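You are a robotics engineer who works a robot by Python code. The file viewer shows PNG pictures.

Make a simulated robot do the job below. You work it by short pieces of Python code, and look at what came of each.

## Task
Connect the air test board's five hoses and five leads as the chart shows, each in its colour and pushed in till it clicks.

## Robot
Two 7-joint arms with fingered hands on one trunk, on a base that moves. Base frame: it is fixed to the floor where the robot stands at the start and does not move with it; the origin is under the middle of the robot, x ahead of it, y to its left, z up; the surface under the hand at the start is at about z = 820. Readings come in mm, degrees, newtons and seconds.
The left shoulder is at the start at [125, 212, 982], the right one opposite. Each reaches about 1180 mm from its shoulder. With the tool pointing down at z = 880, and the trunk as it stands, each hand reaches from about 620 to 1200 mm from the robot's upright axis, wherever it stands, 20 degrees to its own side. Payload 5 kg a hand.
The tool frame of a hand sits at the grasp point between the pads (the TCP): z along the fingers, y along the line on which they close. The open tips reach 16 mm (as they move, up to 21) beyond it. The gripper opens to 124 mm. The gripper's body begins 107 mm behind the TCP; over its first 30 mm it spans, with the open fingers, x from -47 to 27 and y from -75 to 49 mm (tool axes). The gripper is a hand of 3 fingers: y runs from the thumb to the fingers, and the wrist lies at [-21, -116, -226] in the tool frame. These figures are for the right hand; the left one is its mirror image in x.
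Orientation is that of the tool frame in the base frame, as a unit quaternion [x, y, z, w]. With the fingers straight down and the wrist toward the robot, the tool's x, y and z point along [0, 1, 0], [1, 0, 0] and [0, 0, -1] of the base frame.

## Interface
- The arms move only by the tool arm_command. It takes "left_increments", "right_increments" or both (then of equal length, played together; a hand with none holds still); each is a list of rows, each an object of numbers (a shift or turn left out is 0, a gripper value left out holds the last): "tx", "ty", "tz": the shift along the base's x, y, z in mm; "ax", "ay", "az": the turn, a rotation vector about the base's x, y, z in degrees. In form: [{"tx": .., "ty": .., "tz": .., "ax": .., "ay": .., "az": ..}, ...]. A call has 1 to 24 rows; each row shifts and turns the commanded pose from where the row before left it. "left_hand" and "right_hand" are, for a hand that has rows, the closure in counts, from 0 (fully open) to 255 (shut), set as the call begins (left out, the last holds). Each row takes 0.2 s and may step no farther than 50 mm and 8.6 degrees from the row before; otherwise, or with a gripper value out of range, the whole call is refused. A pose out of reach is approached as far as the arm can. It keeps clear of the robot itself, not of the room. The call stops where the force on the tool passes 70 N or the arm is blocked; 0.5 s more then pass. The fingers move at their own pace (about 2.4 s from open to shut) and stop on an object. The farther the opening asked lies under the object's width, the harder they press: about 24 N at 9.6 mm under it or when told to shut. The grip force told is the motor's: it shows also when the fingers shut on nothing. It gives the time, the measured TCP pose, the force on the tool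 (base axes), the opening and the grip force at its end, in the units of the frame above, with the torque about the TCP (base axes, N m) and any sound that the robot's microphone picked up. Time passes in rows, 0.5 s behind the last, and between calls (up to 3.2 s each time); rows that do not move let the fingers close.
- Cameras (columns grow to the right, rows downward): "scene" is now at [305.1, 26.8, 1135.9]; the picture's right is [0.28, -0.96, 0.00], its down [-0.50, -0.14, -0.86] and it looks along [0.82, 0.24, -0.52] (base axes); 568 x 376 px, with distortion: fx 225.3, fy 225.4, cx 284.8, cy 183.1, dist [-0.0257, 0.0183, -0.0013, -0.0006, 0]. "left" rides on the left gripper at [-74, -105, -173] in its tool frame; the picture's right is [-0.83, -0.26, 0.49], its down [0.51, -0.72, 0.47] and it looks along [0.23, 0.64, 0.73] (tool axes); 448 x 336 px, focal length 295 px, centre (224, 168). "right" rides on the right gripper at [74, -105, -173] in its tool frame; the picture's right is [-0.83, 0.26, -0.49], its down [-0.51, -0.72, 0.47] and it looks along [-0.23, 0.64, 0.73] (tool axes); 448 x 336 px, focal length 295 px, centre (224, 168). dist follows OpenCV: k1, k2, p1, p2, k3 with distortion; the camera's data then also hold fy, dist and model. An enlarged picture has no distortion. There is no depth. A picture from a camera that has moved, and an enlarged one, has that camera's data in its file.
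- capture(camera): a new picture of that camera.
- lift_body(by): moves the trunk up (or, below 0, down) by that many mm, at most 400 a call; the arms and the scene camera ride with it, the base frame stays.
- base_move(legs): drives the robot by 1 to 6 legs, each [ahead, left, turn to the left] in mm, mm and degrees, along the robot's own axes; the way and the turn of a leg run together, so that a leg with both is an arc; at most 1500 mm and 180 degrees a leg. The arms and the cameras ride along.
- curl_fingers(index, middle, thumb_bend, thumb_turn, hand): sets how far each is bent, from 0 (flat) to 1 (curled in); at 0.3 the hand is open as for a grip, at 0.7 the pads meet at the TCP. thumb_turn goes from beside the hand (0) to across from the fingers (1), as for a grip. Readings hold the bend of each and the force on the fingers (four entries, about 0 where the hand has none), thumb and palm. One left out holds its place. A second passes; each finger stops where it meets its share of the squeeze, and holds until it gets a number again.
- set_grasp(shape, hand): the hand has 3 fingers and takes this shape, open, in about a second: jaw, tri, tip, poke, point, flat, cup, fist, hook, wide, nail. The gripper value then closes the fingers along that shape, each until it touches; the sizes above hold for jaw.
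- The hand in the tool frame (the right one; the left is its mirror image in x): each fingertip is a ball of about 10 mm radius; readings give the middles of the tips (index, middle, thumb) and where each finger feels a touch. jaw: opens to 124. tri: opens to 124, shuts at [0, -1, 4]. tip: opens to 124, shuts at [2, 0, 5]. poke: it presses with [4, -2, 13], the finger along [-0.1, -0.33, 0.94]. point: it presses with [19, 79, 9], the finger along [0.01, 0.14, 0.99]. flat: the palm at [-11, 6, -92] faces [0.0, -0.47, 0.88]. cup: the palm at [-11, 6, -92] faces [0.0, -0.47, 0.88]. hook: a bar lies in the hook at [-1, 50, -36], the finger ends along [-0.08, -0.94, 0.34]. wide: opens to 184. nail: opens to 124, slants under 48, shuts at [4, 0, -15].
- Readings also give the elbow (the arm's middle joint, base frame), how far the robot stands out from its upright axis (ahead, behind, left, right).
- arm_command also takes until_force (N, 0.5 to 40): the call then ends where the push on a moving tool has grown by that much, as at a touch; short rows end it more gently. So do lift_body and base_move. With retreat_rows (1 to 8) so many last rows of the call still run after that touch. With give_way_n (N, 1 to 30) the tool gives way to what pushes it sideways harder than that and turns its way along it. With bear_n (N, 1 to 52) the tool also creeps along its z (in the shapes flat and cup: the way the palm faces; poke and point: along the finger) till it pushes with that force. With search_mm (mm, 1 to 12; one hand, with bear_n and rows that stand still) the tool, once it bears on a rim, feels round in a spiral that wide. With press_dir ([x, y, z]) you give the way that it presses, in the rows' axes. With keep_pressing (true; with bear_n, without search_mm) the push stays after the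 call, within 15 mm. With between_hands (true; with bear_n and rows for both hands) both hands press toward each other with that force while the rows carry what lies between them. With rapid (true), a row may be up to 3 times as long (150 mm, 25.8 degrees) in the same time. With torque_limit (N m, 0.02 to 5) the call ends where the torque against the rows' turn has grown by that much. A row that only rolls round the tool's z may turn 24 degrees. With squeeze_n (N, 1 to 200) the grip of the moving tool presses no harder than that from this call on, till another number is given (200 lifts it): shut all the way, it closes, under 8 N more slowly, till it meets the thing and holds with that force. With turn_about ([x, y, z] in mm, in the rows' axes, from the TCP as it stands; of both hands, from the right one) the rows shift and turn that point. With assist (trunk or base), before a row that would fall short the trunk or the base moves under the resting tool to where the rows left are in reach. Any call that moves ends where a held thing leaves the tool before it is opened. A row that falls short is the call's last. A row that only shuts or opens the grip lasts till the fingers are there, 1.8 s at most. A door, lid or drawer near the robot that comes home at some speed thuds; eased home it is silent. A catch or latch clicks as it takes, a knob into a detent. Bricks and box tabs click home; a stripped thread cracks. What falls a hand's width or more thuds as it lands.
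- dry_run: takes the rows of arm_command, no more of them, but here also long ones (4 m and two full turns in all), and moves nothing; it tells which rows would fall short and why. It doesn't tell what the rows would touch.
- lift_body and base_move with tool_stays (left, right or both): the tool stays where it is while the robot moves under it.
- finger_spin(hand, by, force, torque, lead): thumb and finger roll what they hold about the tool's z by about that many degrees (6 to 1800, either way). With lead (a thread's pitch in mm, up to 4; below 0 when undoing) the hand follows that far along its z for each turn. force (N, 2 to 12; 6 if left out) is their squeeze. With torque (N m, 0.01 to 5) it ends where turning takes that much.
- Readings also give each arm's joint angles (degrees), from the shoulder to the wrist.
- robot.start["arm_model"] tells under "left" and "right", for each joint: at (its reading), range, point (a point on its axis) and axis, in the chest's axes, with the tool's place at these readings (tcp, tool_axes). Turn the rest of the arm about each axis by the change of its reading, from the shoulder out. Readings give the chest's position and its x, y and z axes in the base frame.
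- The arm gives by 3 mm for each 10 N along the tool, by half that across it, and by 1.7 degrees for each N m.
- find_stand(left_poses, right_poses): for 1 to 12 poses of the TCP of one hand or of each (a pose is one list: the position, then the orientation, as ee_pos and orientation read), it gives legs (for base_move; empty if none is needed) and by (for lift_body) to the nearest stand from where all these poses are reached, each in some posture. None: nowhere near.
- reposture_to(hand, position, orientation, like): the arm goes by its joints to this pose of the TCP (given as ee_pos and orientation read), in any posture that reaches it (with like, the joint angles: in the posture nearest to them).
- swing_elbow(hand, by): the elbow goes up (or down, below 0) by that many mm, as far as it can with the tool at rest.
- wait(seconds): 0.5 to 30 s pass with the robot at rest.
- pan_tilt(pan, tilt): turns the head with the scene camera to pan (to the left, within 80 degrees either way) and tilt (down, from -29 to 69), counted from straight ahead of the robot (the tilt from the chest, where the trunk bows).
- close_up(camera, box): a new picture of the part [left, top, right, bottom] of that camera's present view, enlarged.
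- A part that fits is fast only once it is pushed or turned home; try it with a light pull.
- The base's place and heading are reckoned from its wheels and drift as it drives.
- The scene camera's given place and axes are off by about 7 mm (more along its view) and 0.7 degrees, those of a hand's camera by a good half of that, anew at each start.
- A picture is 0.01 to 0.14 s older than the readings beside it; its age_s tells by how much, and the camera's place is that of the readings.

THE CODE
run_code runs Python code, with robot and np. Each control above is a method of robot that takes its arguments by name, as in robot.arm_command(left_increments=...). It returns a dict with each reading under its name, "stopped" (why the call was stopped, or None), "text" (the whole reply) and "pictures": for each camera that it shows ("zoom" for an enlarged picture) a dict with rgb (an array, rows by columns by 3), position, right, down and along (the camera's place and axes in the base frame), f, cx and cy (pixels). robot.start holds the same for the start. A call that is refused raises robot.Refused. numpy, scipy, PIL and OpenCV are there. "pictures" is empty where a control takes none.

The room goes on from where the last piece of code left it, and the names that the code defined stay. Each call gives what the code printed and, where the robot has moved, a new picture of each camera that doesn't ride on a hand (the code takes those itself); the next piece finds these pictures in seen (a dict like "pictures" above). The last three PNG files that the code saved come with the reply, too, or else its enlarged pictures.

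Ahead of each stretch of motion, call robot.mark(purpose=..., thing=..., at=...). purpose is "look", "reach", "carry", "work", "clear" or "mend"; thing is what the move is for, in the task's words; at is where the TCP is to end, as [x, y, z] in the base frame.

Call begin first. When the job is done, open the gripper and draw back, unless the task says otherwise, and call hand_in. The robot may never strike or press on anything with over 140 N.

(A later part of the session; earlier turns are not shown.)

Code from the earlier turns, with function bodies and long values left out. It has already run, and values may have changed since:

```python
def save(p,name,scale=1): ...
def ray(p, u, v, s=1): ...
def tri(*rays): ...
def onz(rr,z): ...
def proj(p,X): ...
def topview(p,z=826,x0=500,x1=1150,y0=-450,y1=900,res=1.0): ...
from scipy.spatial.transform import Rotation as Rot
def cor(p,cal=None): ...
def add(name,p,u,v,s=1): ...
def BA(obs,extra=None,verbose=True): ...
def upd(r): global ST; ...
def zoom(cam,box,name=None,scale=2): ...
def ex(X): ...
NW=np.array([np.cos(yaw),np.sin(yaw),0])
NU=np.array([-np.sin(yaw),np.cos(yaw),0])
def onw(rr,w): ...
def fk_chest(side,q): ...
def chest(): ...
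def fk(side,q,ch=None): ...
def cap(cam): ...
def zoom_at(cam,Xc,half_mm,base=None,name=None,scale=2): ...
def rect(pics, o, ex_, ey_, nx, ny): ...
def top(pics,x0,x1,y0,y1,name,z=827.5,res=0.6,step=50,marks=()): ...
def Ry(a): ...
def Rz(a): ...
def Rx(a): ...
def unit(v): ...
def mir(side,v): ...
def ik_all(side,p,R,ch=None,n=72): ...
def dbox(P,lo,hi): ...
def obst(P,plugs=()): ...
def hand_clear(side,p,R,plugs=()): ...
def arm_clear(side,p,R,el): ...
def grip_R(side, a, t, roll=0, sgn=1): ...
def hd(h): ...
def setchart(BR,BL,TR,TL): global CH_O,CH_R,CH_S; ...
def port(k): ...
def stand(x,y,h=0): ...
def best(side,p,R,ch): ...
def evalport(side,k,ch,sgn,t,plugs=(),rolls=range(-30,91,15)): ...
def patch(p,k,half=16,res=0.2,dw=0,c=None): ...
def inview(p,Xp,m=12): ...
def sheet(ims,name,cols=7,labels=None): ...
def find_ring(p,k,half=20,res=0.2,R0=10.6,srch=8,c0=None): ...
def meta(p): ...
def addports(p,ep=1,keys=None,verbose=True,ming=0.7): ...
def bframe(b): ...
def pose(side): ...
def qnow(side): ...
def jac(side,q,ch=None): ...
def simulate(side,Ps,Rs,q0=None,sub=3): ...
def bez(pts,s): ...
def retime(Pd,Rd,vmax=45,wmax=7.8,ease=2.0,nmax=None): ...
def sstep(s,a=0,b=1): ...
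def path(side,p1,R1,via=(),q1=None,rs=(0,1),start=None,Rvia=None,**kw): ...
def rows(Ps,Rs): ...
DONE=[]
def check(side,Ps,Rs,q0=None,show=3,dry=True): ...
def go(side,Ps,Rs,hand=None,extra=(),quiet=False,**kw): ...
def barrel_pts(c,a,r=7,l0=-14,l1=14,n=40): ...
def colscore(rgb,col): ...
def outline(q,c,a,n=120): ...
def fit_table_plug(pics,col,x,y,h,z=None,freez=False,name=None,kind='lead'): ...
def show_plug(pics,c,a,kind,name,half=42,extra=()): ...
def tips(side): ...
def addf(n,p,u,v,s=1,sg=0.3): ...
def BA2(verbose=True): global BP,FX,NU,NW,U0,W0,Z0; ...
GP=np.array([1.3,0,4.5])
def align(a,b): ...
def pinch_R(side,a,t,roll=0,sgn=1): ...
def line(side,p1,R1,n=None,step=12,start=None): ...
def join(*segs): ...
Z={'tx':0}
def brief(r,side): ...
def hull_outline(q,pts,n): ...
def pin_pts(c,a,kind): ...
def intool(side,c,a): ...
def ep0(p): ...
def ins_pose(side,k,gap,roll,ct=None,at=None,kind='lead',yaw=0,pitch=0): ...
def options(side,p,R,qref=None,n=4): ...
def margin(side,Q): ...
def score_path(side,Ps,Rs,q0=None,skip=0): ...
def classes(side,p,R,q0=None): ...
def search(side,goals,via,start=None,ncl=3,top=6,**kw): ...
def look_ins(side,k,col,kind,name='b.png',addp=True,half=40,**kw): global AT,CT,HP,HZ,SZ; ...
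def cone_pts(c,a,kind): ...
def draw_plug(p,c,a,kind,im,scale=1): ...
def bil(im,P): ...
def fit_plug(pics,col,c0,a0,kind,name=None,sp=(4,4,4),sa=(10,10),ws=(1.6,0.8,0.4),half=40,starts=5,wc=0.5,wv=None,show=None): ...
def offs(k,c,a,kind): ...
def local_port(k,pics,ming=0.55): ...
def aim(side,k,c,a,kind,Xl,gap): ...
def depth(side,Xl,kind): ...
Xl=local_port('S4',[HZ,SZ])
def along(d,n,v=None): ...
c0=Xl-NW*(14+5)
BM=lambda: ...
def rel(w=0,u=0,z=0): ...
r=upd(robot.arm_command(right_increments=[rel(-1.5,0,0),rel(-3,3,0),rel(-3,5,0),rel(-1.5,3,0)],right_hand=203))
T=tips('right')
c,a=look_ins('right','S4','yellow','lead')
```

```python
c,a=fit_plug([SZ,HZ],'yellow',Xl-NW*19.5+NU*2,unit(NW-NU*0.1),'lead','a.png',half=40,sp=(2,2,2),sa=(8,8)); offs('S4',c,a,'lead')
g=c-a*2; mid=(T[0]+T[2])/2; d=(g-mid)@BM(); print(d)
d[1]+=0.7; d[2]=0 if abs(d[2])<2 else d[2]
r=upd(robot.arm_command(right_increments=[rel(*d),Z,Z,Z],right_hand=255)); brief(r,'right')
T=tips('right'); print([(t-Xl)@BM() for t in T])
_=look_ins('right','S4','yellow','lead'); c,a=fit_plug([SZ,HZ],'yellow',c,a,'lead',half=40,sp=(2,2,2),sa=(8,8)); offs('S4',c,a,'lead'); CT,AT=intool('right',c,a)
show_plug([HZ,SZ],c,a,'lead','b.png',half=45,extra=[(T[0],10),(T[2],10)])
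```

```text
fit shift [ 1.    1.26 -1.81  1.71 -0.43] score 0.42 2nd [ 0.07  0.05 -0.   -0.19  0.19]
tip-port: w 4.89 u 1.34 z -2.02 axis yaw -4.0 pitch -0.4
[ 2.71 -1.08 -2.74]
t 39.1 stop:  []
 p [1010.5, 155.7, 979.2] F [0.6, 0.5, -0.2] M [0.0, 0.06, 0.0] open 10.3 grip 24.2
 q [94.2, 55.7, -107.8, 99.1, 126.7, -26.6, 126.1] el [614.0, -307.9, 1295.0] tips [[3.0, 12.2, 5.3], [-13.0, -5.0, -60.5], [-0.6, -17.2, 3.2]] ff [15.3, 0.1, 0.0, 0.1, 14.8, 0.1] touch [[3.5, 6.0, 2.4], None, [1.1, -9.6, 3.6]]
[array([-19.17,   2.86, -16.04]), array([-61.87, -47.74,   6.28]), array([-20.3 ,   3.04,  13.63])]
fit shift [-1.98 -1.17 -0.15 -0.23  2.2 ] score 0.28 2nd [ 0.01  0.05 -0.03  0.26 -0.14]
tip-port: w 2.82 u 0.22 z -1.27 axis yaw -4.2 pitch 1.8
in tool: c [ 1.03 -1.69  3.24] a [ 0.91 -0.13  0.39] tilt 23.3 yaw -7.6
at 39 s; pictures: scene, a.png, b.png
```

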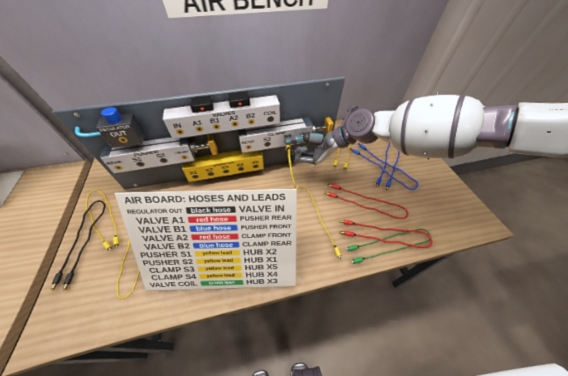

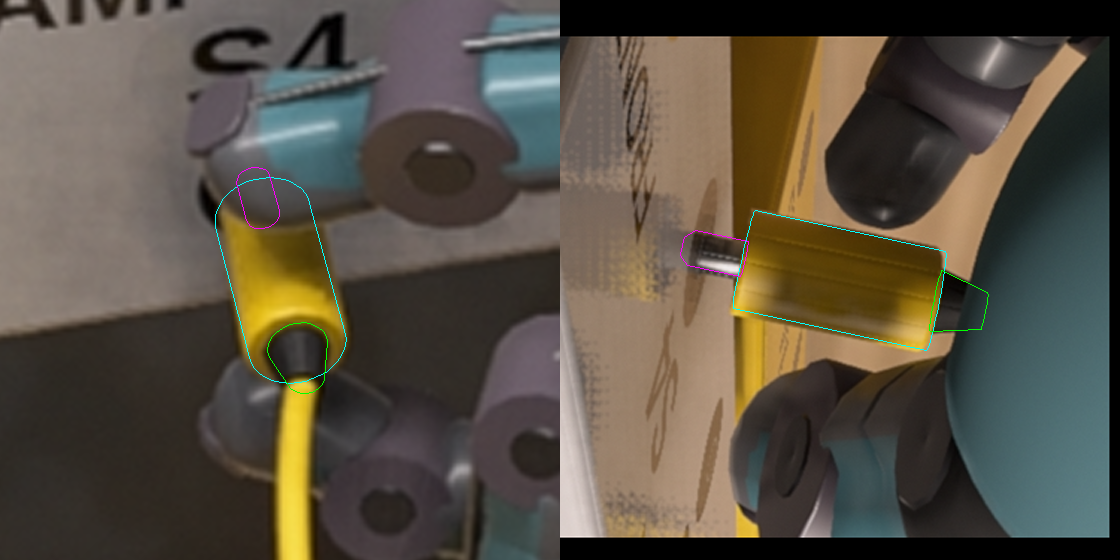

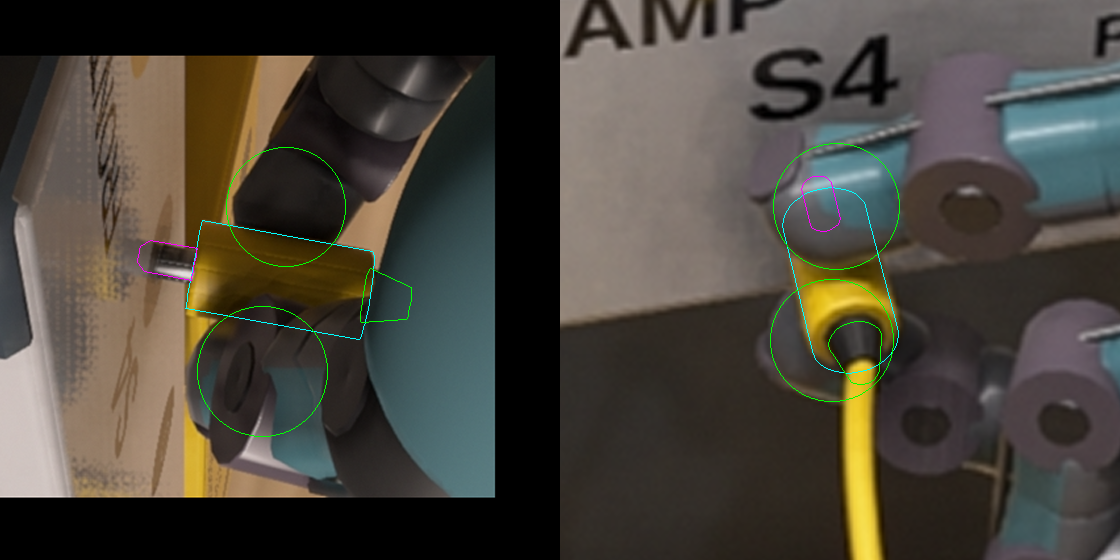

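```python
robot.mark(purpose='work',thing='yellow lead into CLAMP S4',at=list((pose('right')[0]+NW*8).round()))
r=upd(robot.arm_command(right_increments=[rel(1,-1.5,1)]+along(12,8),until_force=22)); brief(r,'right'); depth('right',Xl,'lead')
c,a=look_ins('right','S4','yellow','lead'); T=tips('right'); show_plug([HZ,SZ],Xl-NW*14,NW,'lead','b.png',half=45,extra=[(T[0],10),(T[2],10)])
```

```text
t 41.4 stop:  []
 p [1016.2, 156.4, 979.3] F [-16.2, -0.2, 0.3] M [0.01, 0.05, 0.05] open 8.9 grip 24.0
 q [93.5, 55.0, -106.8, 97.6, 127.5, -28.1, 125.2] el [619.7, -305.2, 1289.2] tips [[3.4, 12.8, 5.3], [-13.4, -3.0, -71.5], [-5.5, -13.9, 2.0]] ff [21.3, 0.0, 0.1, 0.0, 22.2, 0.0] touch [[1.6, 6.9, 4.0], None, [-3.2, -6.0, 2.1]]
pin tip (if no slip) w,u,z [ 8.24  0.84 -1.29] force w,u,z [-16.15   1.27   0.3 ]
at 41 s; pictures: scene, b.png
```

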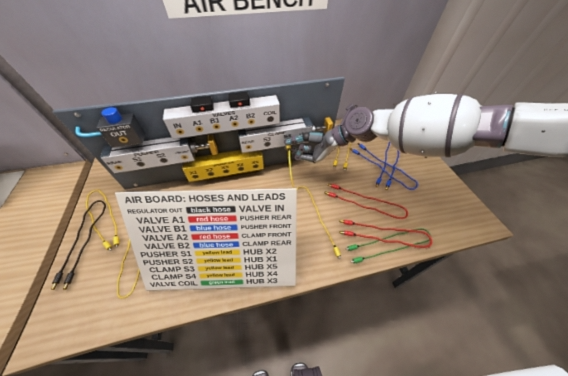

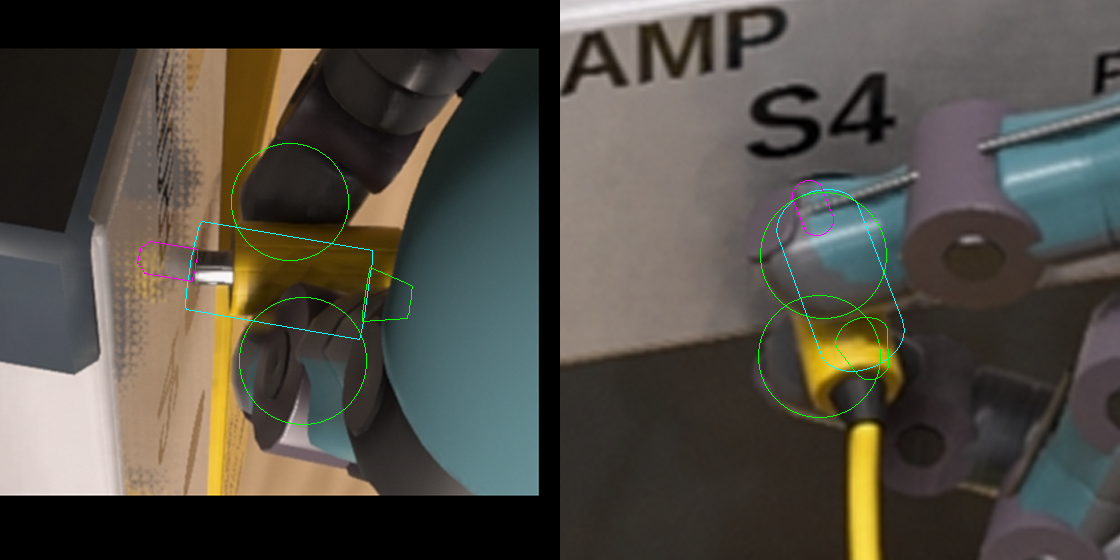

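```python
print(r['text'])
c,a=fit_plug([SZ,HZ],'yellow',Xl-NW*20-np.array([0,0,3]),unit(NW+[0,0,0.12]),'lead','a.png',half=30,sp=(2,2,2),sa=(8,8)); offs('S4',c,a,'lead'); intool('right',c,a)
h=zoom('right',[175,205,250,261],'b.png'); print([(t-Xl)@BM() for t in T],(c-Xl)@BM())
```

```text
clock: 41.4
left_ee_pos: [810.5, 841.5, 1269.5]
left_orientation: [0.707, 0.707, 0.0, 0.0]
left_force: [-0.1, 0.4, 0.0]
left_moment: [-0.01, 0.06, 0.05]
left_opening: 123.7
left_grip_force: 0.1
left_shape: jaw
left_bend: [0.3, 0.3, 0.3, 0.97]
left_finger forces: [0.0, 0.0, 0.1, 0.0, 0.0, 0.0]
left_fingertips: [[-9.0, 70.8, 4.9], [16.0, 70.7, 5.2], [-0.8, -72.2, 2.4]]
left_joint angles: [28.5, 62.9, 27.0, 116.5, 68.4, -103.3, 12.6]
left_elbow: [406.9, 924.9, 1165.7]
right_ee_pos: [1016.2, 156.4, 979.3]
right_orientation: [0.709, -0.17, 0.099, -0.678]
right_force: [-16.2, -0.2, 0.3]
right_moment: [0.01, 0.05, 0.05]
right_opening: 8.9
right_grip_force: 24.0
right_shape: tip
right_bend: [0.66, 1.0, 0.67, 1.0]
right_finger forces: [21.3, 0.0, 0.1, 0.0, 22.2, 0.0]
right_fingertips: [[3.4, 12.8, 5.3], [-13.4, -3.0, -71.5], [-5.5, -13.9, 2.0]]
right_touch: [[1.6, 6.9, 4.0], -, [-3.2, -6.0, 2.1]]
right_joint angles: [93.5, 55.0, -106.8, 97.6, 127.5, -28.1, 125.2]
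right_elbow: [619.7, -305.2, 1289.2]
right joints allow a turn about the tool's z of: [90.0, -20.0]
trunk travel left (down, up): [-535.0, 28.0]
robot x, y, heading: [296.5, 281.9, 0.0]
stands out: [748.0, 260.0, 730.0, 673.0]
chest position: [302.2, 280.5, 1357.3]
chest axes: [[0.9738, 0.0003, -0.2275], [-0.0003, 1.0, 0.0001], [0.2275, 0.0, 0.9738]]
head pan, tilt: [-8.0, 52.0]
fit shift [ 2.26  1.84 -1.11  1.35  0.78] score 0.25 2nd [-0.07  0.19 -0.12  0.86 -0.28]
tip-port: w 5.50 u 2.18 z -0.82 axis yaw 1.4 pitch 7.6
in tool: c [-1.15  0.6   1.6 ] a [ 0.85 -0.24  0.46] tilt 28.4 yaw -13.9
[array([-13.25,   2.88, -16.6 ]), array([-61.2 , -57.52,   5.38]), array([-19.72,   4.39,  10.95])] [-17.63   1.84  -3.83]
at 41 s; pictures: a.png, b.png
```

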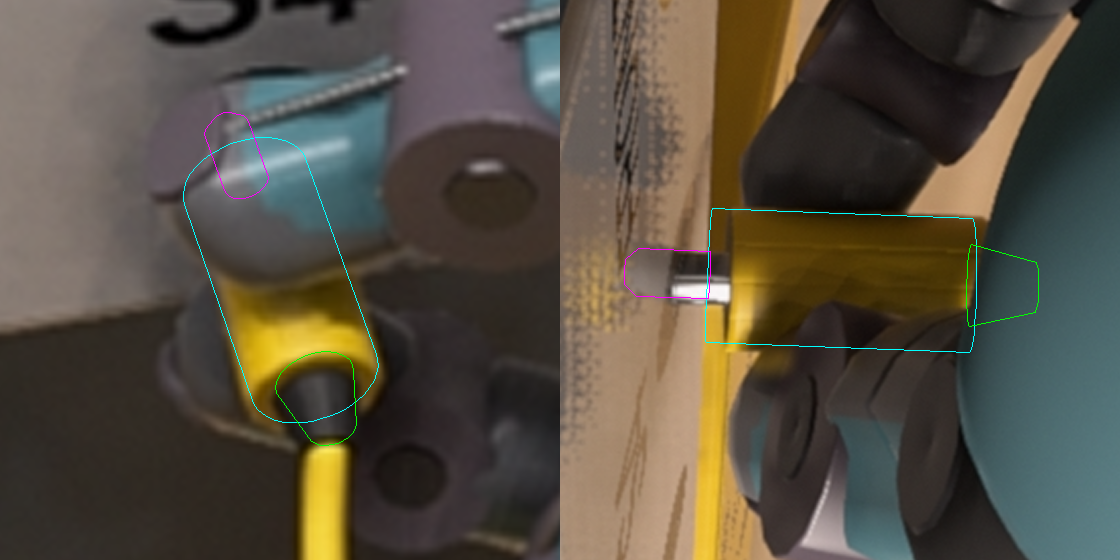

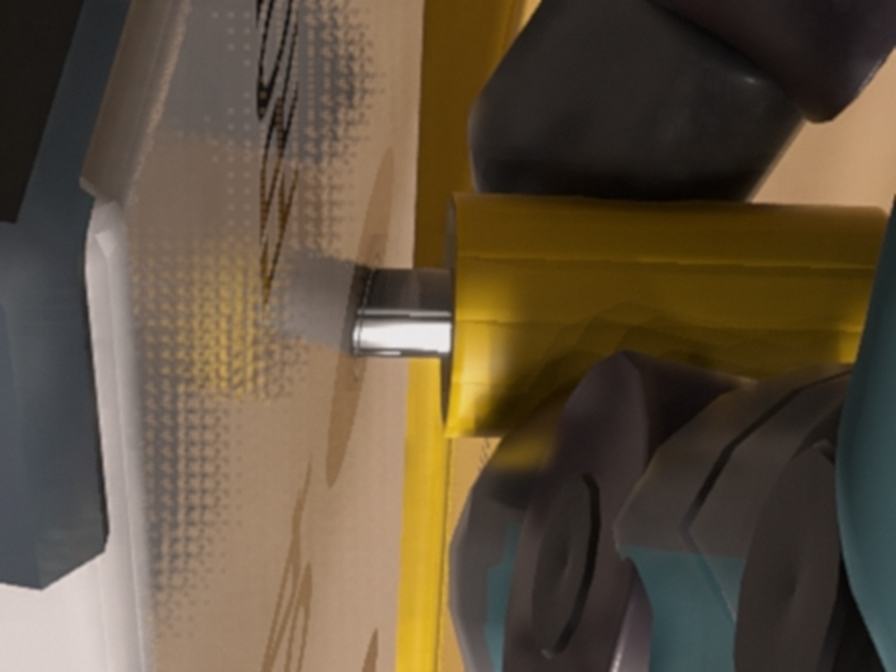

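```python
p,R=pose('right'); dR=Rot.from_rotvec(NU*np.radians(9)).as_matrix(); print(dR@a@BM())
pa=Xl+dR@(p-Xl)-NU*0.8; Ra=dR@R
r=go('right',*join(line('right',pa,Ra,4),line('right',pa+NW*7,Ra,6,start=(pa,Ra))),until_force=10); depth('right',Xl,'lead')
_=look_ins('right','S4','yellow','lead'); T=tips('right'); show_plug([HZ,SZ],Xl-NW*14,NW,'lead','b.png',half=35,extra=[(T[0],10),(T[2],10)])
```

```text
[ 1.    0.02 -0.02]
t 43.6 stop:  ['heard: snap']
 p [1022.6, 155.6, 981.4] F [-18.5, -1.5, -1.4] M [0.02, 0.11, 0.03] open 8.4 grip 23.9
 q [96.9, 52.8, -108.4, 94.3, 131.1, -36.2, 130.3] el [637.7, -292.0, 1305.3] tips [[3.0, 14.4, 5.6], [-13.4, -3.0, -71.5], [-6.6, -12.5, 1.8]] ff [22.1, 0.0, 0.1, 0.0, 21.7, 0.0] touch [[1.6, 8.3, 3.6], None, [-3.0, -6.2, 2.3]]
pin tip (if no slip) w,u,z [14.53 -0.64 -3.2 ] force w,u,z [-18.56   0.19  -1.4 ]
at 44 s; pictures: scene, b.png
```

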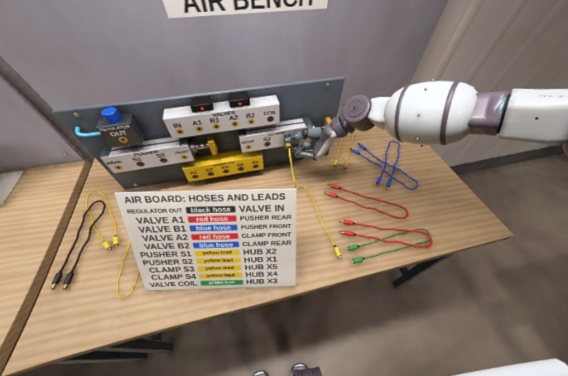

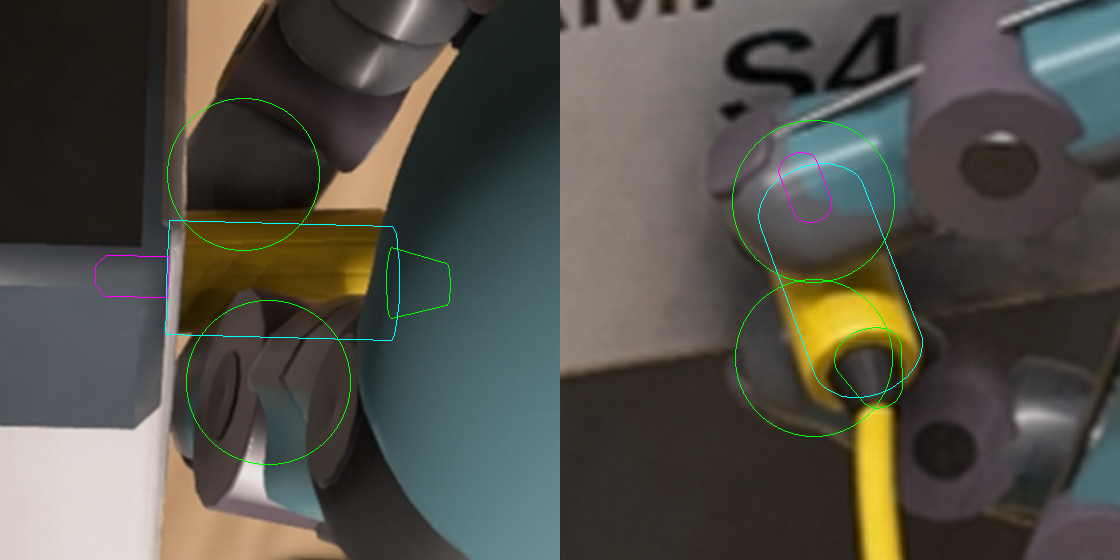

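```python
r=upd(robot.arm_command(right_increments=along(-13,5)+[Z,Z])); brief(r,'right'); depth('right',Xl,'lead')
_=look_ins('right','S4','yellow','lead'); T=tips('right'); show_plug([HZ,SZ],Xl-NW*14,NW,'lead','b.png',half=35,extra=[(T[0],10),(T[2],10)])
```

```text
t 45.1 stop:  []
 p [1020.0, 155.0, 983.6] F [3.8, 2.0, -2.1] M [0.01, 0.04, 0.04] open 8.4 grip 23.9
 q [97.2, 53.6, -108.7, 95.7, 130.1, -35.1, 131.2] el [631.8, -298.7, 1304.2] tips [[3.0, 14.4, 5.6], [-13.4, -3.0, -71.5], [-3.5, -13.2, 2.1]] ff [24.4, 0.0, 0.1, 0.1, 21.8, 0.0] touch [[1.9, 8.4, 4.0], None, [-1.5, -5.7, 2.3]]
pin tip (if no slip) w,u,z [11.91 -1.15 -0.84] force w,u,z [ 3.97  1.65 -2.1 ]
at 45 s; pictures: scene, b.png
```

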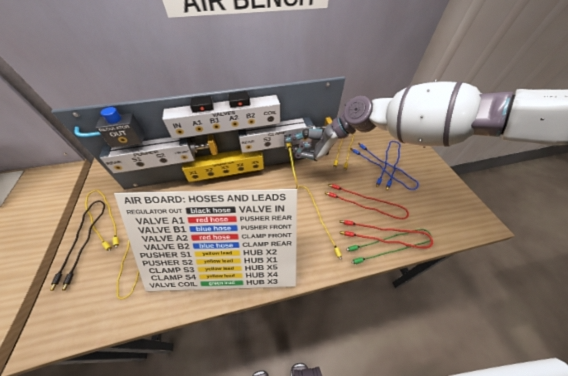

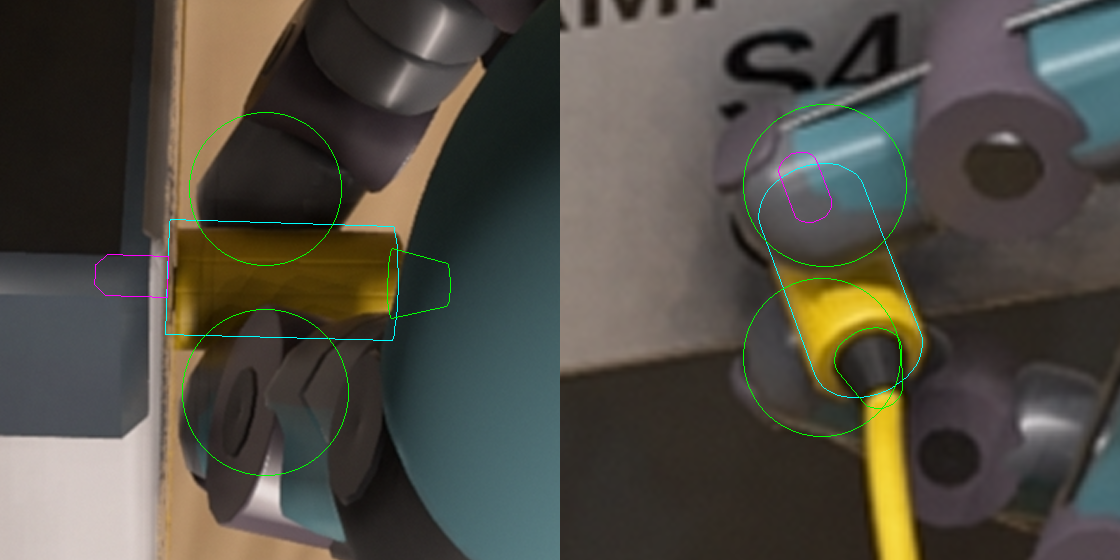

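```python
DONE.append('S4')
S3=cap('scene'); sy=zoom_at('scene',[690,70,828],70,S3)
cb,hb=fit_table_plug([sy],'yellow',678,56,193,name='a.png')
def grasp_pose(side,c,h,t=30,sgn=1,back=2,dz=5):
    R=pinch_R(side,hd(h),t,0,sgn); return c+[0,0,dz]-hd(h)*back-R@mir(side,GP),R
pg,Rg=grasp_pose('right',cb,hb,28)
p,R=pose('right'); out=p-R[:,2]*60
res=search('right',{'g':(pg+[0,0,70],Rg)},[out,[880,20,1020],[720,20,980]],wmax=8.5,ease=1.5,rs=(0.06,1))
```

```text
plug [676.98  52.65 828.7 ] heading 186.3 score 0.45
0 J58 g like [92, 65, -111, 113, 124, -59, -56] {'n': 25.0, 'err': 0.0, 'mend': 31.0, 'mmin': 31.0, 'cl': 21.0, 'clend': 75.0, 'dq': 9.0, 'tot': 194.0, 'q': [75, 67, -90, 113, 118, -65, -51]}
1 J122 g like [102, 63, -123, 113, -51, 55, 121] {'n': 26.0, 'err': 0.0, 'mend': 0.0, 'mmin': 0.0, 'cl': 21.0, 'clend': 75.0, 'dq': 11.0, 'tot': 220.0, 'q': [119, 55, -147, 113, -35, 46, 108]}
2 J5533 g like None {'n': 22.0, 'err': 528.8, 'mend': 1.0, 'mmin': 1.0, 'cl': 21.0, 'clend': 75.0, 'dq': 80.0, 'tot': 353.0, 'q': [-27, 84, -26, 130, 163, -2, 170]}
3 J9973 g like [-50, 146, 9, 113, 3, 39, 75] {'n': 31.0, 'err': 943.1, 'mend': 0.0, 'mmin': 0.0, 'cl': 21.0, 'clend': 75.0, 'dq': 199.0, 'tot': 807.0, 'q': [-50, 147, 8, 113, 6, 39, 73]}
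at 45 s; pictures: a.png
```

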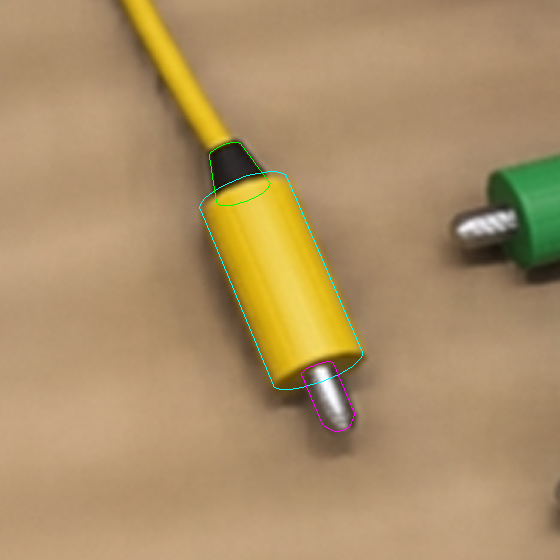

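```python
robot.mark(purpose='reach',thing='yellow lead, other plug',at=list(pg.round()))
Rm=Rz(np.radians(-18))@Rg; pm=pg+[15,-10,95]
Ps,Rs=path('right',pm,Rm,via=[out,[880,20,1020],[740,20,980]],q1=[80,65,-95,113,120,-62,-35],wmax=8.5,ease=1.5,rs=(0.06,1)); Q=check('right',Ps,Rs,show=6)
assert len(Ps)<=25
r=go('right',Ps,Rs,hand=195)
r=upd(robot.set_grasp(shape='nail',hand='right')); brief(r,'right')
Ps,Rs=path('right',pg+[0,0,30],Rg,vmax=9,wmax=2.5)
r=go('right',Ps,Rs,hand=205)
R4=cap('right'); T=tips('right'); rz=zoom_at('right',(T[0]+T[2])/2,55,R4); sz2=zoom_at('scene',cb+[0,0,20],50,S3); s4=zoom_at('scene',port('S4'),50,S3,'a.png')
show_plug([rz,sz2],cb,hd(hb),'lead','b.png',half=70,extra=[(T[0],10),(T[2],10)])
```

```text
rows 24 max err 0.0
0 [1020, 155, 984] [97, 54, -109, 96, 130, -35, 131] el [632, -296, 1308] arm 146 {'t': (111, 8), 'b': (9, 11), 'c': (236, 0), 'p': (9, 17)}
6 [953, 77, 999] [91, 61, -99, 93, 132, -52, 84] el [577, -334, 1292] arm 188 {'t': (125, 7), 'b': (55, 8), 'c': (231, 11), 'p': (95, 12)}
12 [857, 35, 1002] [87, 65, -93, 95, 130, -64, 36] el [545, -351, 1285] arm 222 {'t': (139, 13), 'b': (101, 8), 'c': (197, 11), 'p': (136, 12)}
18 [758, 26, 976] [82, 68, -90, 104, 126, -68, -7] el [522, -361, 1275] arm 247 {'t': (137, 13), 'b': (183, 7), 'c': (151, 12), 'p': (168, 8)}
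24 [697, 43, 932] [75, 74, -88, 117, 119, -55, -41] el [473, -380, 1273] arm 270 {'t': (124, 17), 'b': (256, 16), 'c': (94, 8), 'p': (225, 7)}
every row is in reach
t 50.4 stop:  []
 p [694.8, 42.8, 932.0] F [0.3, 0.8, -1.2] M [0.0, 0.02, -0.01] open 29.3 grip 0.1
 q [74.0, 73.7, -87.0, 117.1, 118.4, -55.5, -40.6] el [469.6, -381.0, 1268.9] tips [[1.5, 24.4, 4.5], [-11.4, -4.2, -56.8], [0.0, -26.1, 3.1]] ff [0.0, 0.1, 0.1, 0.0, 0.0, 0.1] touch None
t 51.3 stop:  []
 p [695.2, 42.4, 932.9] F [-0.2, 0.7, 0.6] M [-0.02, 0.03, -0.01] open 111.8 grip 0.0
 q [74.0, 73.8, -87.0, 117.2, 118.4, -55.5, -40.6] el [469.3, -379.4, 1269.7] tips [[1.4, 66.0, 5.1], [-11.4, -4.2, -56.8], [0.4, -70.8, 1.9]] ff [0.1, 0.0, 0.2, 0.1, 0.0, 0.0] touch None
t 53.7 stop:  []
 p [681.3, 52.7, 865.4] F [-0.1, -0.4, -0.2] M [0.03, 0.0, -0.01] open 26.0 grip 0.0
 q [71.5, 65.0, -90.0, 110.2, 116.6, -63.2, -54.1] el [523.6, -350.8, 1232.2] tips [[4.1, 20.9, -14.5], [-12.2, -5.4, -57.6], [3.1, -24.5, -16.5]] ff [0.0, 0.0, 0.0, 0.0, 0.1, 0.0] touch None
at 54 s; pictures: scene, a.png, b.png
```

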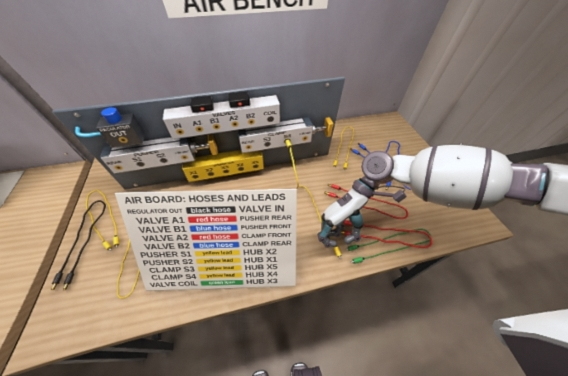

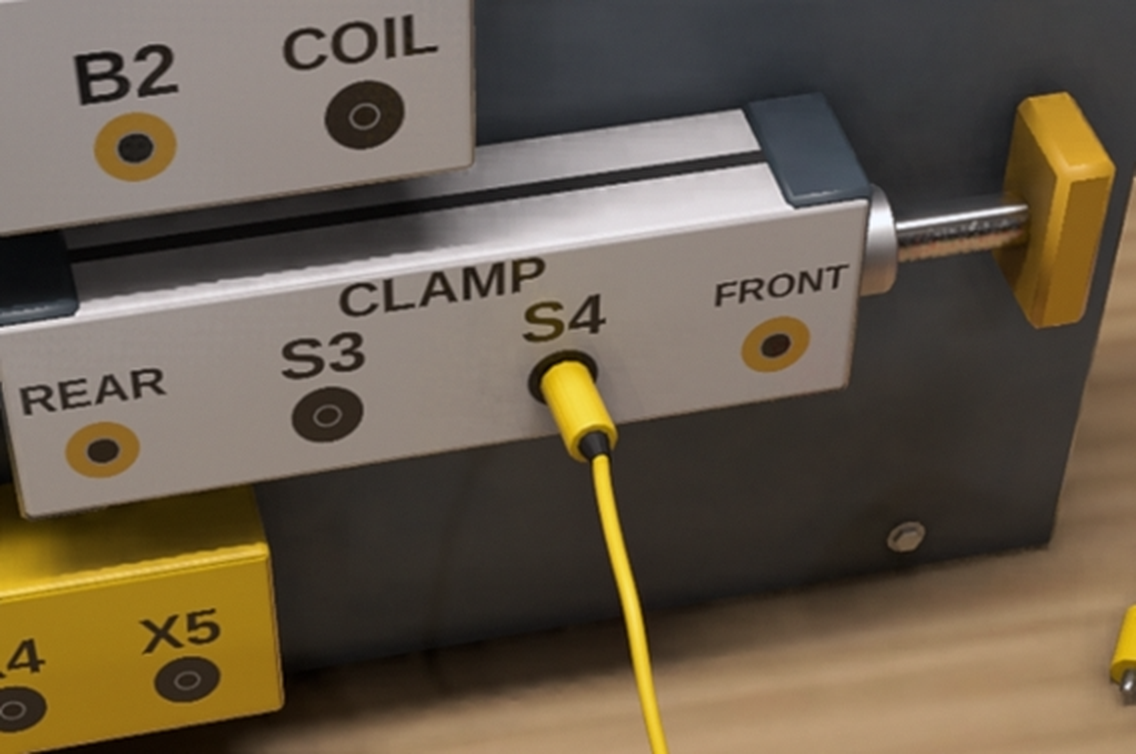

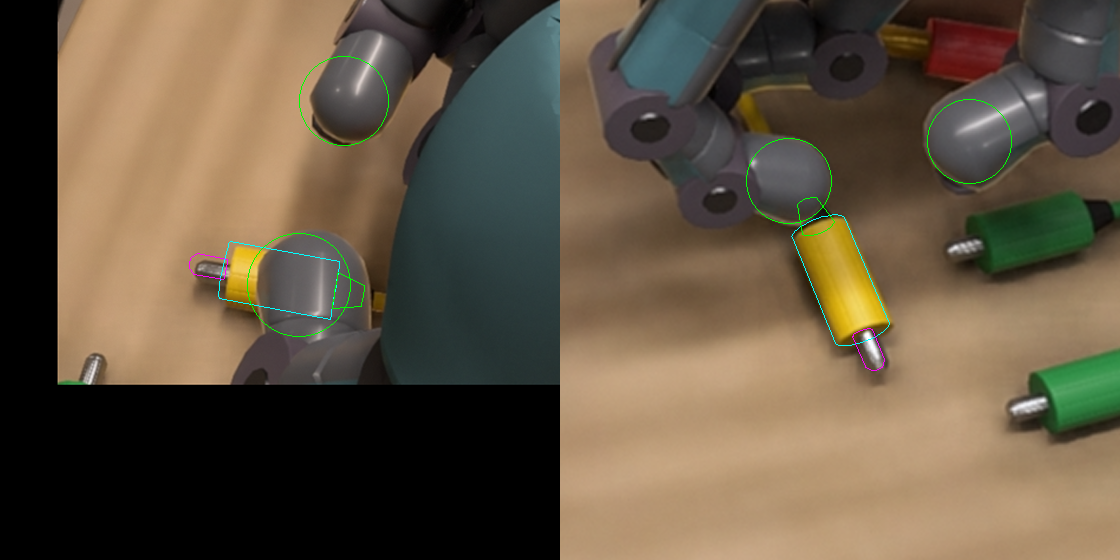

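```python
r=upd(robot.set_grasp(shape='tip',hand='right'))
ZT=820.5
cb,hb=fit_table_plug([sy],'yellow',cb[0],cb[1],hb)
pg,Rg=grasp_pose('right',cb,hb,30,dz=3); pg=pg+hd(hb-90)*1.5; print(pg)
s1=line('right',pg+[0,0,19],Rg,9); s2=line('right',pg+[0,0,4],Rg,3,start=(s1[0][-1],Rg)); s3=line('right',pg-[0,0,5],Rg,6,start=(s2[0][-1],Rg))
r=go('right',*join(s1,s2,s3),hand=210,until_force=5); T=tips('right'); print(T)
R4=cap('right'); rz=zoom_at('right',cb,45,R4); sz2=zoom_at('scene',cb,50,S3)
show_plug([rz,sz2],cb,hd(hb),'lead','b.png',half=45,extra=[(T[0],10),(T[2],10)])
```

```text
plug [677.4   52.29 827.5 ] heading 186.3 score 0.45
[682.59  54.1  833.75]
t 58.4 stop: stopped in row 15 (right hand): the force on the tool changed by as much as was asked; the commanded pose now lies on the row's line, as far along as the tool g []
 p [682.1, 54.6, 836.6] F [-0.2, 0.1, 1.8] M [-0.04, 0.02, -0.03] open 21.4 grip 0.0
 q [70.9, 62.4, -91.8, 106.5, 116.9, -63.6, -55.2] el [538.1, -337.3, 1217.0] tips [[2.8, 20.7, 5.2], [-12.9, -3.6, -56.4], [0.0, -22.1, 4.3]] ff [0.0, 0.0, 0.1, 0.0, 1.5, 0.1] touch [None, None, [-6.1, -24.8, 14.3]]
[array([676.39,  75.12, 833.51]), array([721.58,  52.28, 878.98]), array([680.68,  32.44, 832.86])]
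at 58 s; pictures: scene, b.png
```

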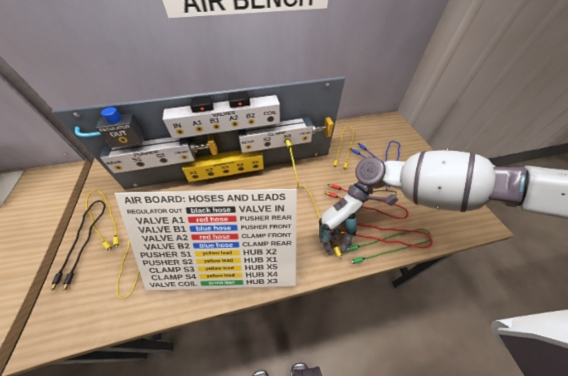

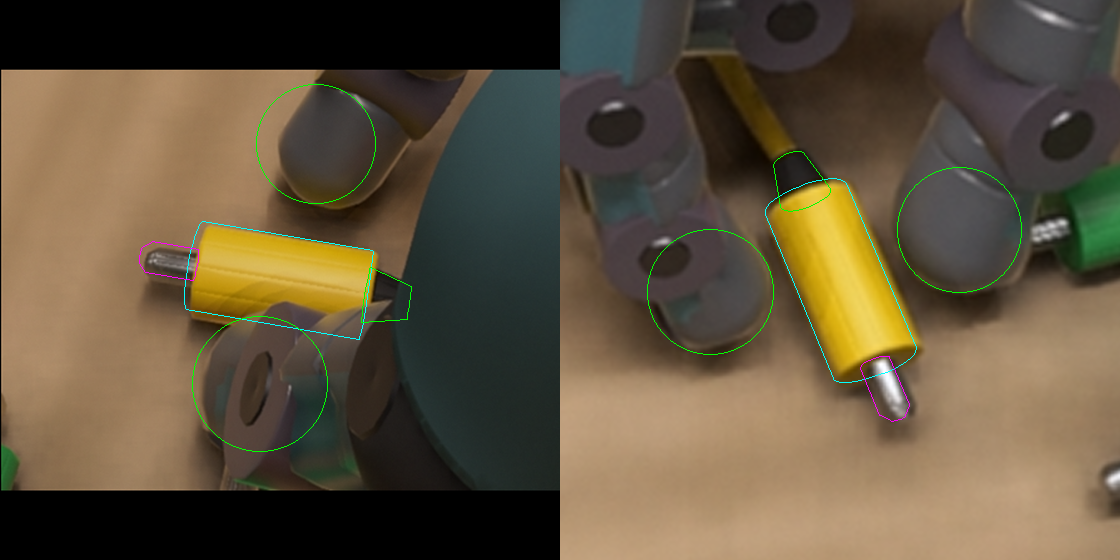

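```python
p,R=pose('right'); dR=Rot.from_rotvec(hd(hb)*np.radians(3)).as_matrix(); print((dR@(T[0]-T[2]))[2],(T[0]-T[2])[2])
mid=(T[0]+T[2])/2; pa=mid+dR@(p-mid)+[0,0,-4]-hd(hb-90)*1.0
r=go('right',*line('right',pa,dR@R,2),extra=[Z]); print(tips('right'))
r=upd(robot.arm_command(right_increments=[Z],right_hand=255)); brief(r,'right'); T=tips('right'); print(T)
R4=cap('right'); rz=zoom_at('right',cb,45,R4); sz2=zoom_at('scene',cb,50,S3)
c,a=fit_plug([rz,sz2],'yellow',cb,hd(hb),'lead','b.png'); CT,AT=intool('right',c,a); print(c)
```

```text
-1.6003699488083902 0.645400790997428
t 59.1 stop:  []
 p [682.5, 55.0, 837.2] F [-0.2, 2.2, 7.3] M [0.16, 0.04, -0.01] open 22.6 grip 0.1
 q [71.8, 61.9, -92.4, 107.4, 113.9, -63.8, -52.0] el [539.4, -335.7, 1220.6] tips [[2.9, 20.5, 5.6], [-12.9, -3.6, -56.4], [-0.2, -21.5, 3.9]] ff [7.4, 0.0, 0.1, 0.0, 0.8, 0.1] touch [[-5.5, 21.1, 14.8], None, [-6.0, -27.1, 12.9]]
[array([676.44,  75.1 , 832.8 ]), array([721.71,  54.92, 879.9 ]), array([681.55,  33.31, 834.75])]
t 59.8 stop:  []
 p [682.8, 55.8, 836.6] F [1.1, 3.2, 7.7] M [0.2, 0.03, 0.0] open 11.2 grip 0.0
 q [71.8, 61.9, -92.4, 107.4, 114.0, -63.7, -52.0] el [542.4, -338.4, 1219.6] tips [[2.2, 16.9, 6.0], [-12.9, -3.6, -56.4], [0.6, -16.4, 4.1]] ff [7.9, 0.0, 0.0, 0.0, 0.3, 0.0] touch [[-5.1, 18.3, 15.9], None, [0.1, -6.2, 8.3]]
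[array([677.27,  72.29, 831.72]), array([722.01,  55.67, 879.29]), array([680.89,  39.18, 834.09])]
fit shift [-0.02 -2.77  0.49  4.58  0.01] score 0.45 2nd [ 0.01  0.02 -0.04 -0.08 -0.01]
in tool: c [ 0.68 -0.14 10.33] a [ 0.86 -0.15  0.5 ] tilt 30.1 yaw -8.7
[677.11  55.05 827.99]
at 60 s; pictures: scene, b.png
```

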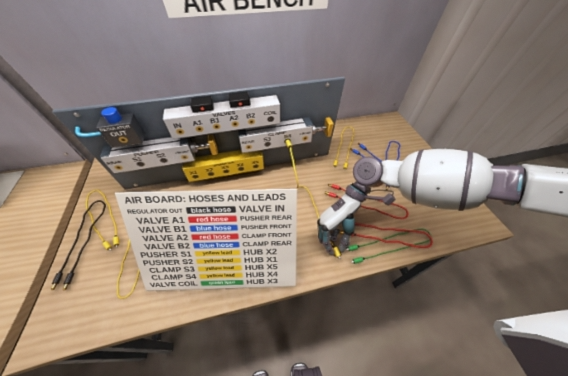

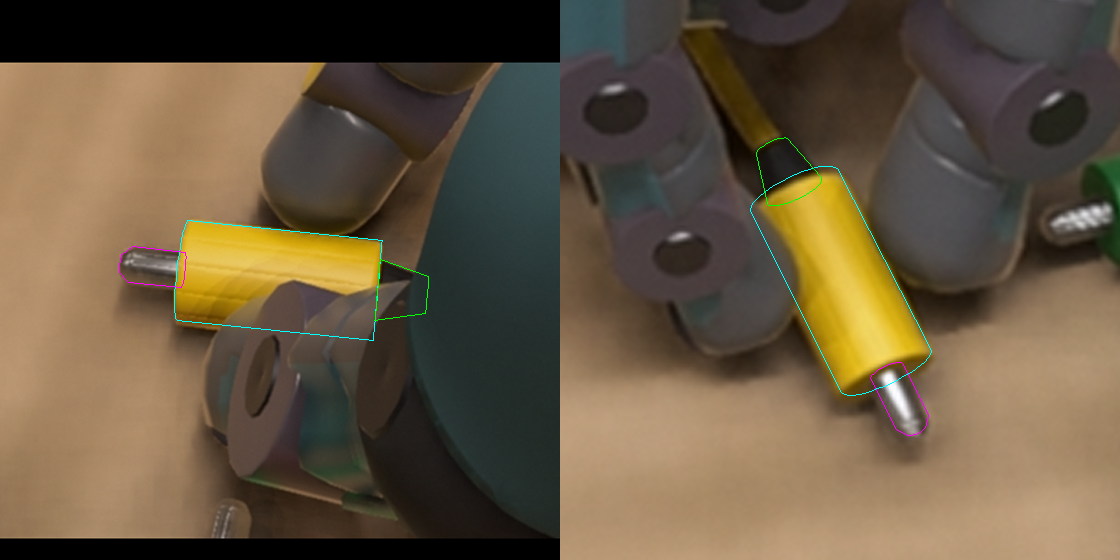

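```python
p,R=pose('right'); dR=Rot.from_rotvec(-hd(hb)*np.radians(4)).as_matrix(); mid=(T[0]+T[2])/2; pa=mid+dR@(p-mid)+[0,0,0.8]
r=go('right',*line('right',pa,dR@R,2),extra=[Z,Z,Z],hand=255); T=tips('right'); print(T)
R4=cap('right'); rz=zoom_at('right',cb,45,R4); sz2=zoom_at('scene',cb,50,S3)
c,a=fit_plug([rz,sz2],'yellow',c,a,'lead','b.png'); CT,AT=intool('right',c,a); print(c)
```

```text
t 61.5 stop:  []
 p [682.6, 53.2, 837.8] F [0.3, 0.1, 7.9] M [-0.03, -0.02, 0.07] open 9.3 grip 4.8
 q [70.4, 62.5, -91.2, 106.2, 117.5, -63.8, -56.5] el [534.4, -340.8, 1215.6] tips [[2.9, 12.9, 4.8], [-13.1, -3.9, -62.9], [-0.2, -13.0, 3.4]] ff [7.1, 0.1, 0.1, 0.0, 7.9, 0.0] touch [[1.2, 6.8, 7.9], None, [-2.2, -7.5, 8.9]]
[array([677.19,  65.93, 835.26]), array([725.36,  50.28, 885.82]), array([681.6 ,  40.2 , 834.56])]
fit shift [ 0.11  1.51 -0.46  3.86  1.31] score 0.36 2nd [ 0.03  0.02  0.07  0.11 -0.01]
in tool: c [-0.51  0.41 11.56] a [ 0.86 -0.22  0.46] tilt 28.2 yaw -12.5
[677.28  53.55 827.52]
at 62 s; pictures: scene, b.png
```

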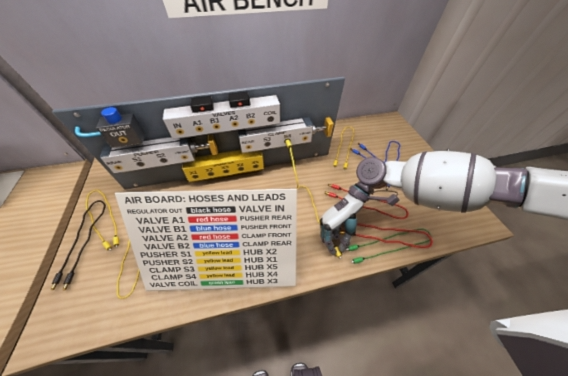

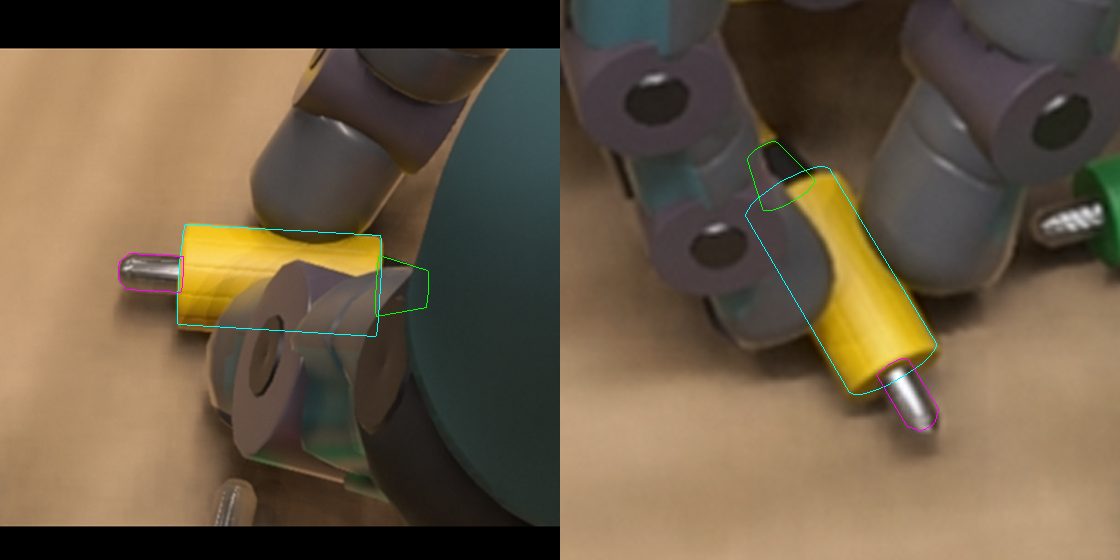

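```python
robot.mark(purpose='carry',thing='yellow lead',at=list((port('X4')-NW*35).round()))
r=upd(robot.arm_command(right_increments=[{'tz':5},{'tz':8},{'tz':14},{'tz':18}],right_hand=255)); brief(r,'right')
def look_hand(side,col,kind,name='b.png',**kw):
    global CT,AT,HZ,SZ
    p,R=pose(side); c=p+R@CT; HZ=zoom_at(side,c,45); SZ=zoom_at('scene',c,50,S3)
    c,a=fit_plug([HZ,SZ],col,c,R@AT,kind,name,**kw); CT,AT=intool(side,c,a); return c,a
c,a=look_hand('right','yellow','lead')
res=search('right',{ro:ins_pose('right','X4',10,ro) for ro in (35,45,55,65,75)},lambda p1:[[740,30,960],[900,80,960],p1-NW*60+[0,-40,40]],top=8,wmax=8.5,ease=1.5)
```

```text
t 62.8 stop:  []
 p [682.7, 52.4, 879.5] F [-0.1, 0.3, 0.0] M [-0.02, 0.01, 0.03] open 9.4 grip 5.1
 q [72.2, 64.7, -89.1, 110.0, 118.0, -65.9, -53.3] el [526.0, -348.5, 1230.3] tips [[2.9, 12.9, 4.8], [-13.1, -3.9, -62.9], [1.1, -13.2, 2.4]] ff [2.9, 0.0, 0.0, 0.0, 3.0, 0.1] touch [[1.3, 7.6, 8.2], None, [-1.2, -5.1, 6.7]]
fit shift [ 0.49 -0.23  0.1  -7.84 -1.05] score 0.39 2nd [-0.01 -0.06 -0.04  0.28  0.05]
in tool: c [ 0.    0.53 11.73] a [ 0.87 -0.08  0.49] tilt 29.4 yaw -4.7
0 J68 65 like [82, 38, -97, 104, -123, 44, 7] {'n': 29.0, 'err': 0.0, 'mend': 37.0, 'mmin': 7.0, 'cl': 32.0, 'clend': 32.0, 'dq': 13.0, 'tot': 329.0, 'q': [92, 36, -110, 104, -122, 37, 14]}
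1 J70 65 like [70, 38, -82, 104, -125, 52, 0] {'n': 29.0, 'err': 0.0, 'mend': 39.0, 'mmin': 7.0, 'cl': 32.0, 'clend': 32.0, 'dq': 13.0, 'tot': 346.0, 'q': [68, 38, -79, 104, -125, 54, -2]}
2 J78 35 like [110, 17, -129, 103, 63, -56, -155] {'n': 23.0, 'err': 0.0, 'mend': 5.0, 'mmin': 5.0, 'cl': 32.0, 'clend': 32.0, 'dq': 6.0, 'tot': 147.0, 'q': [91, 26, -104, 103, 53, -74, -167]}
3 J79 35 like None {'n': 23.0, 'err': 0.0, 'mend': 5.0, 'mmin': 5.0, 'cl': 32.0, 'clend': 32.0, 'dq': 6.0, 'tot': 159.0, 'q': [91, 26, -104, 103, 53, -74, -167]}
4 J80 75 like [77, 41, -93, 102, -117, 35, 0] {'n': 28.0, 'err': 0.0, 'mend': 32.0, 'mmin': 6.0, 'cl': 24.0, 'clend': 28.0, 'dq': 16.0, 'tot': 328.0, 'q': [93, 38, -115, 102, -118, 22, 14]}
5 J83 45 like [108, 23, -128, 104, 60, -47, -154] {'n': 23.0, 'err': 0.0, 'mend': 4.0, 'mmin': 4.0, 'cl': 32.0, 'clend': 32.0, 'dq': 6.0, 'tot': 146.0, 'q': [88, 31, -101, 104, 53, -65, -168]}
6 J88 55 like [67, 34, -76, 104, -131, 67, -1] {'n': 31.0, 'err': 0.0, 'mend': 32.0, 'mmin': 7.0, 'cl': 23.0, 'clend': 27.0, 'dq': 16.0, 'tot': 382.0, 'q': [65, 34, -74, 104, -132, 69, -3]}
7 J89 45 like None {'n': 23.0, 'err': 0.0, 'mend': 3.0, 'mmin': 3.0, 'cl': 32.0, 'clend': 32.0, 'dq': 7.0, 'tot': 156.0, 'q': [88, 31, -101, 104, 53, -65, -169]}
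at 63 s; pictures: scene, b.png
```

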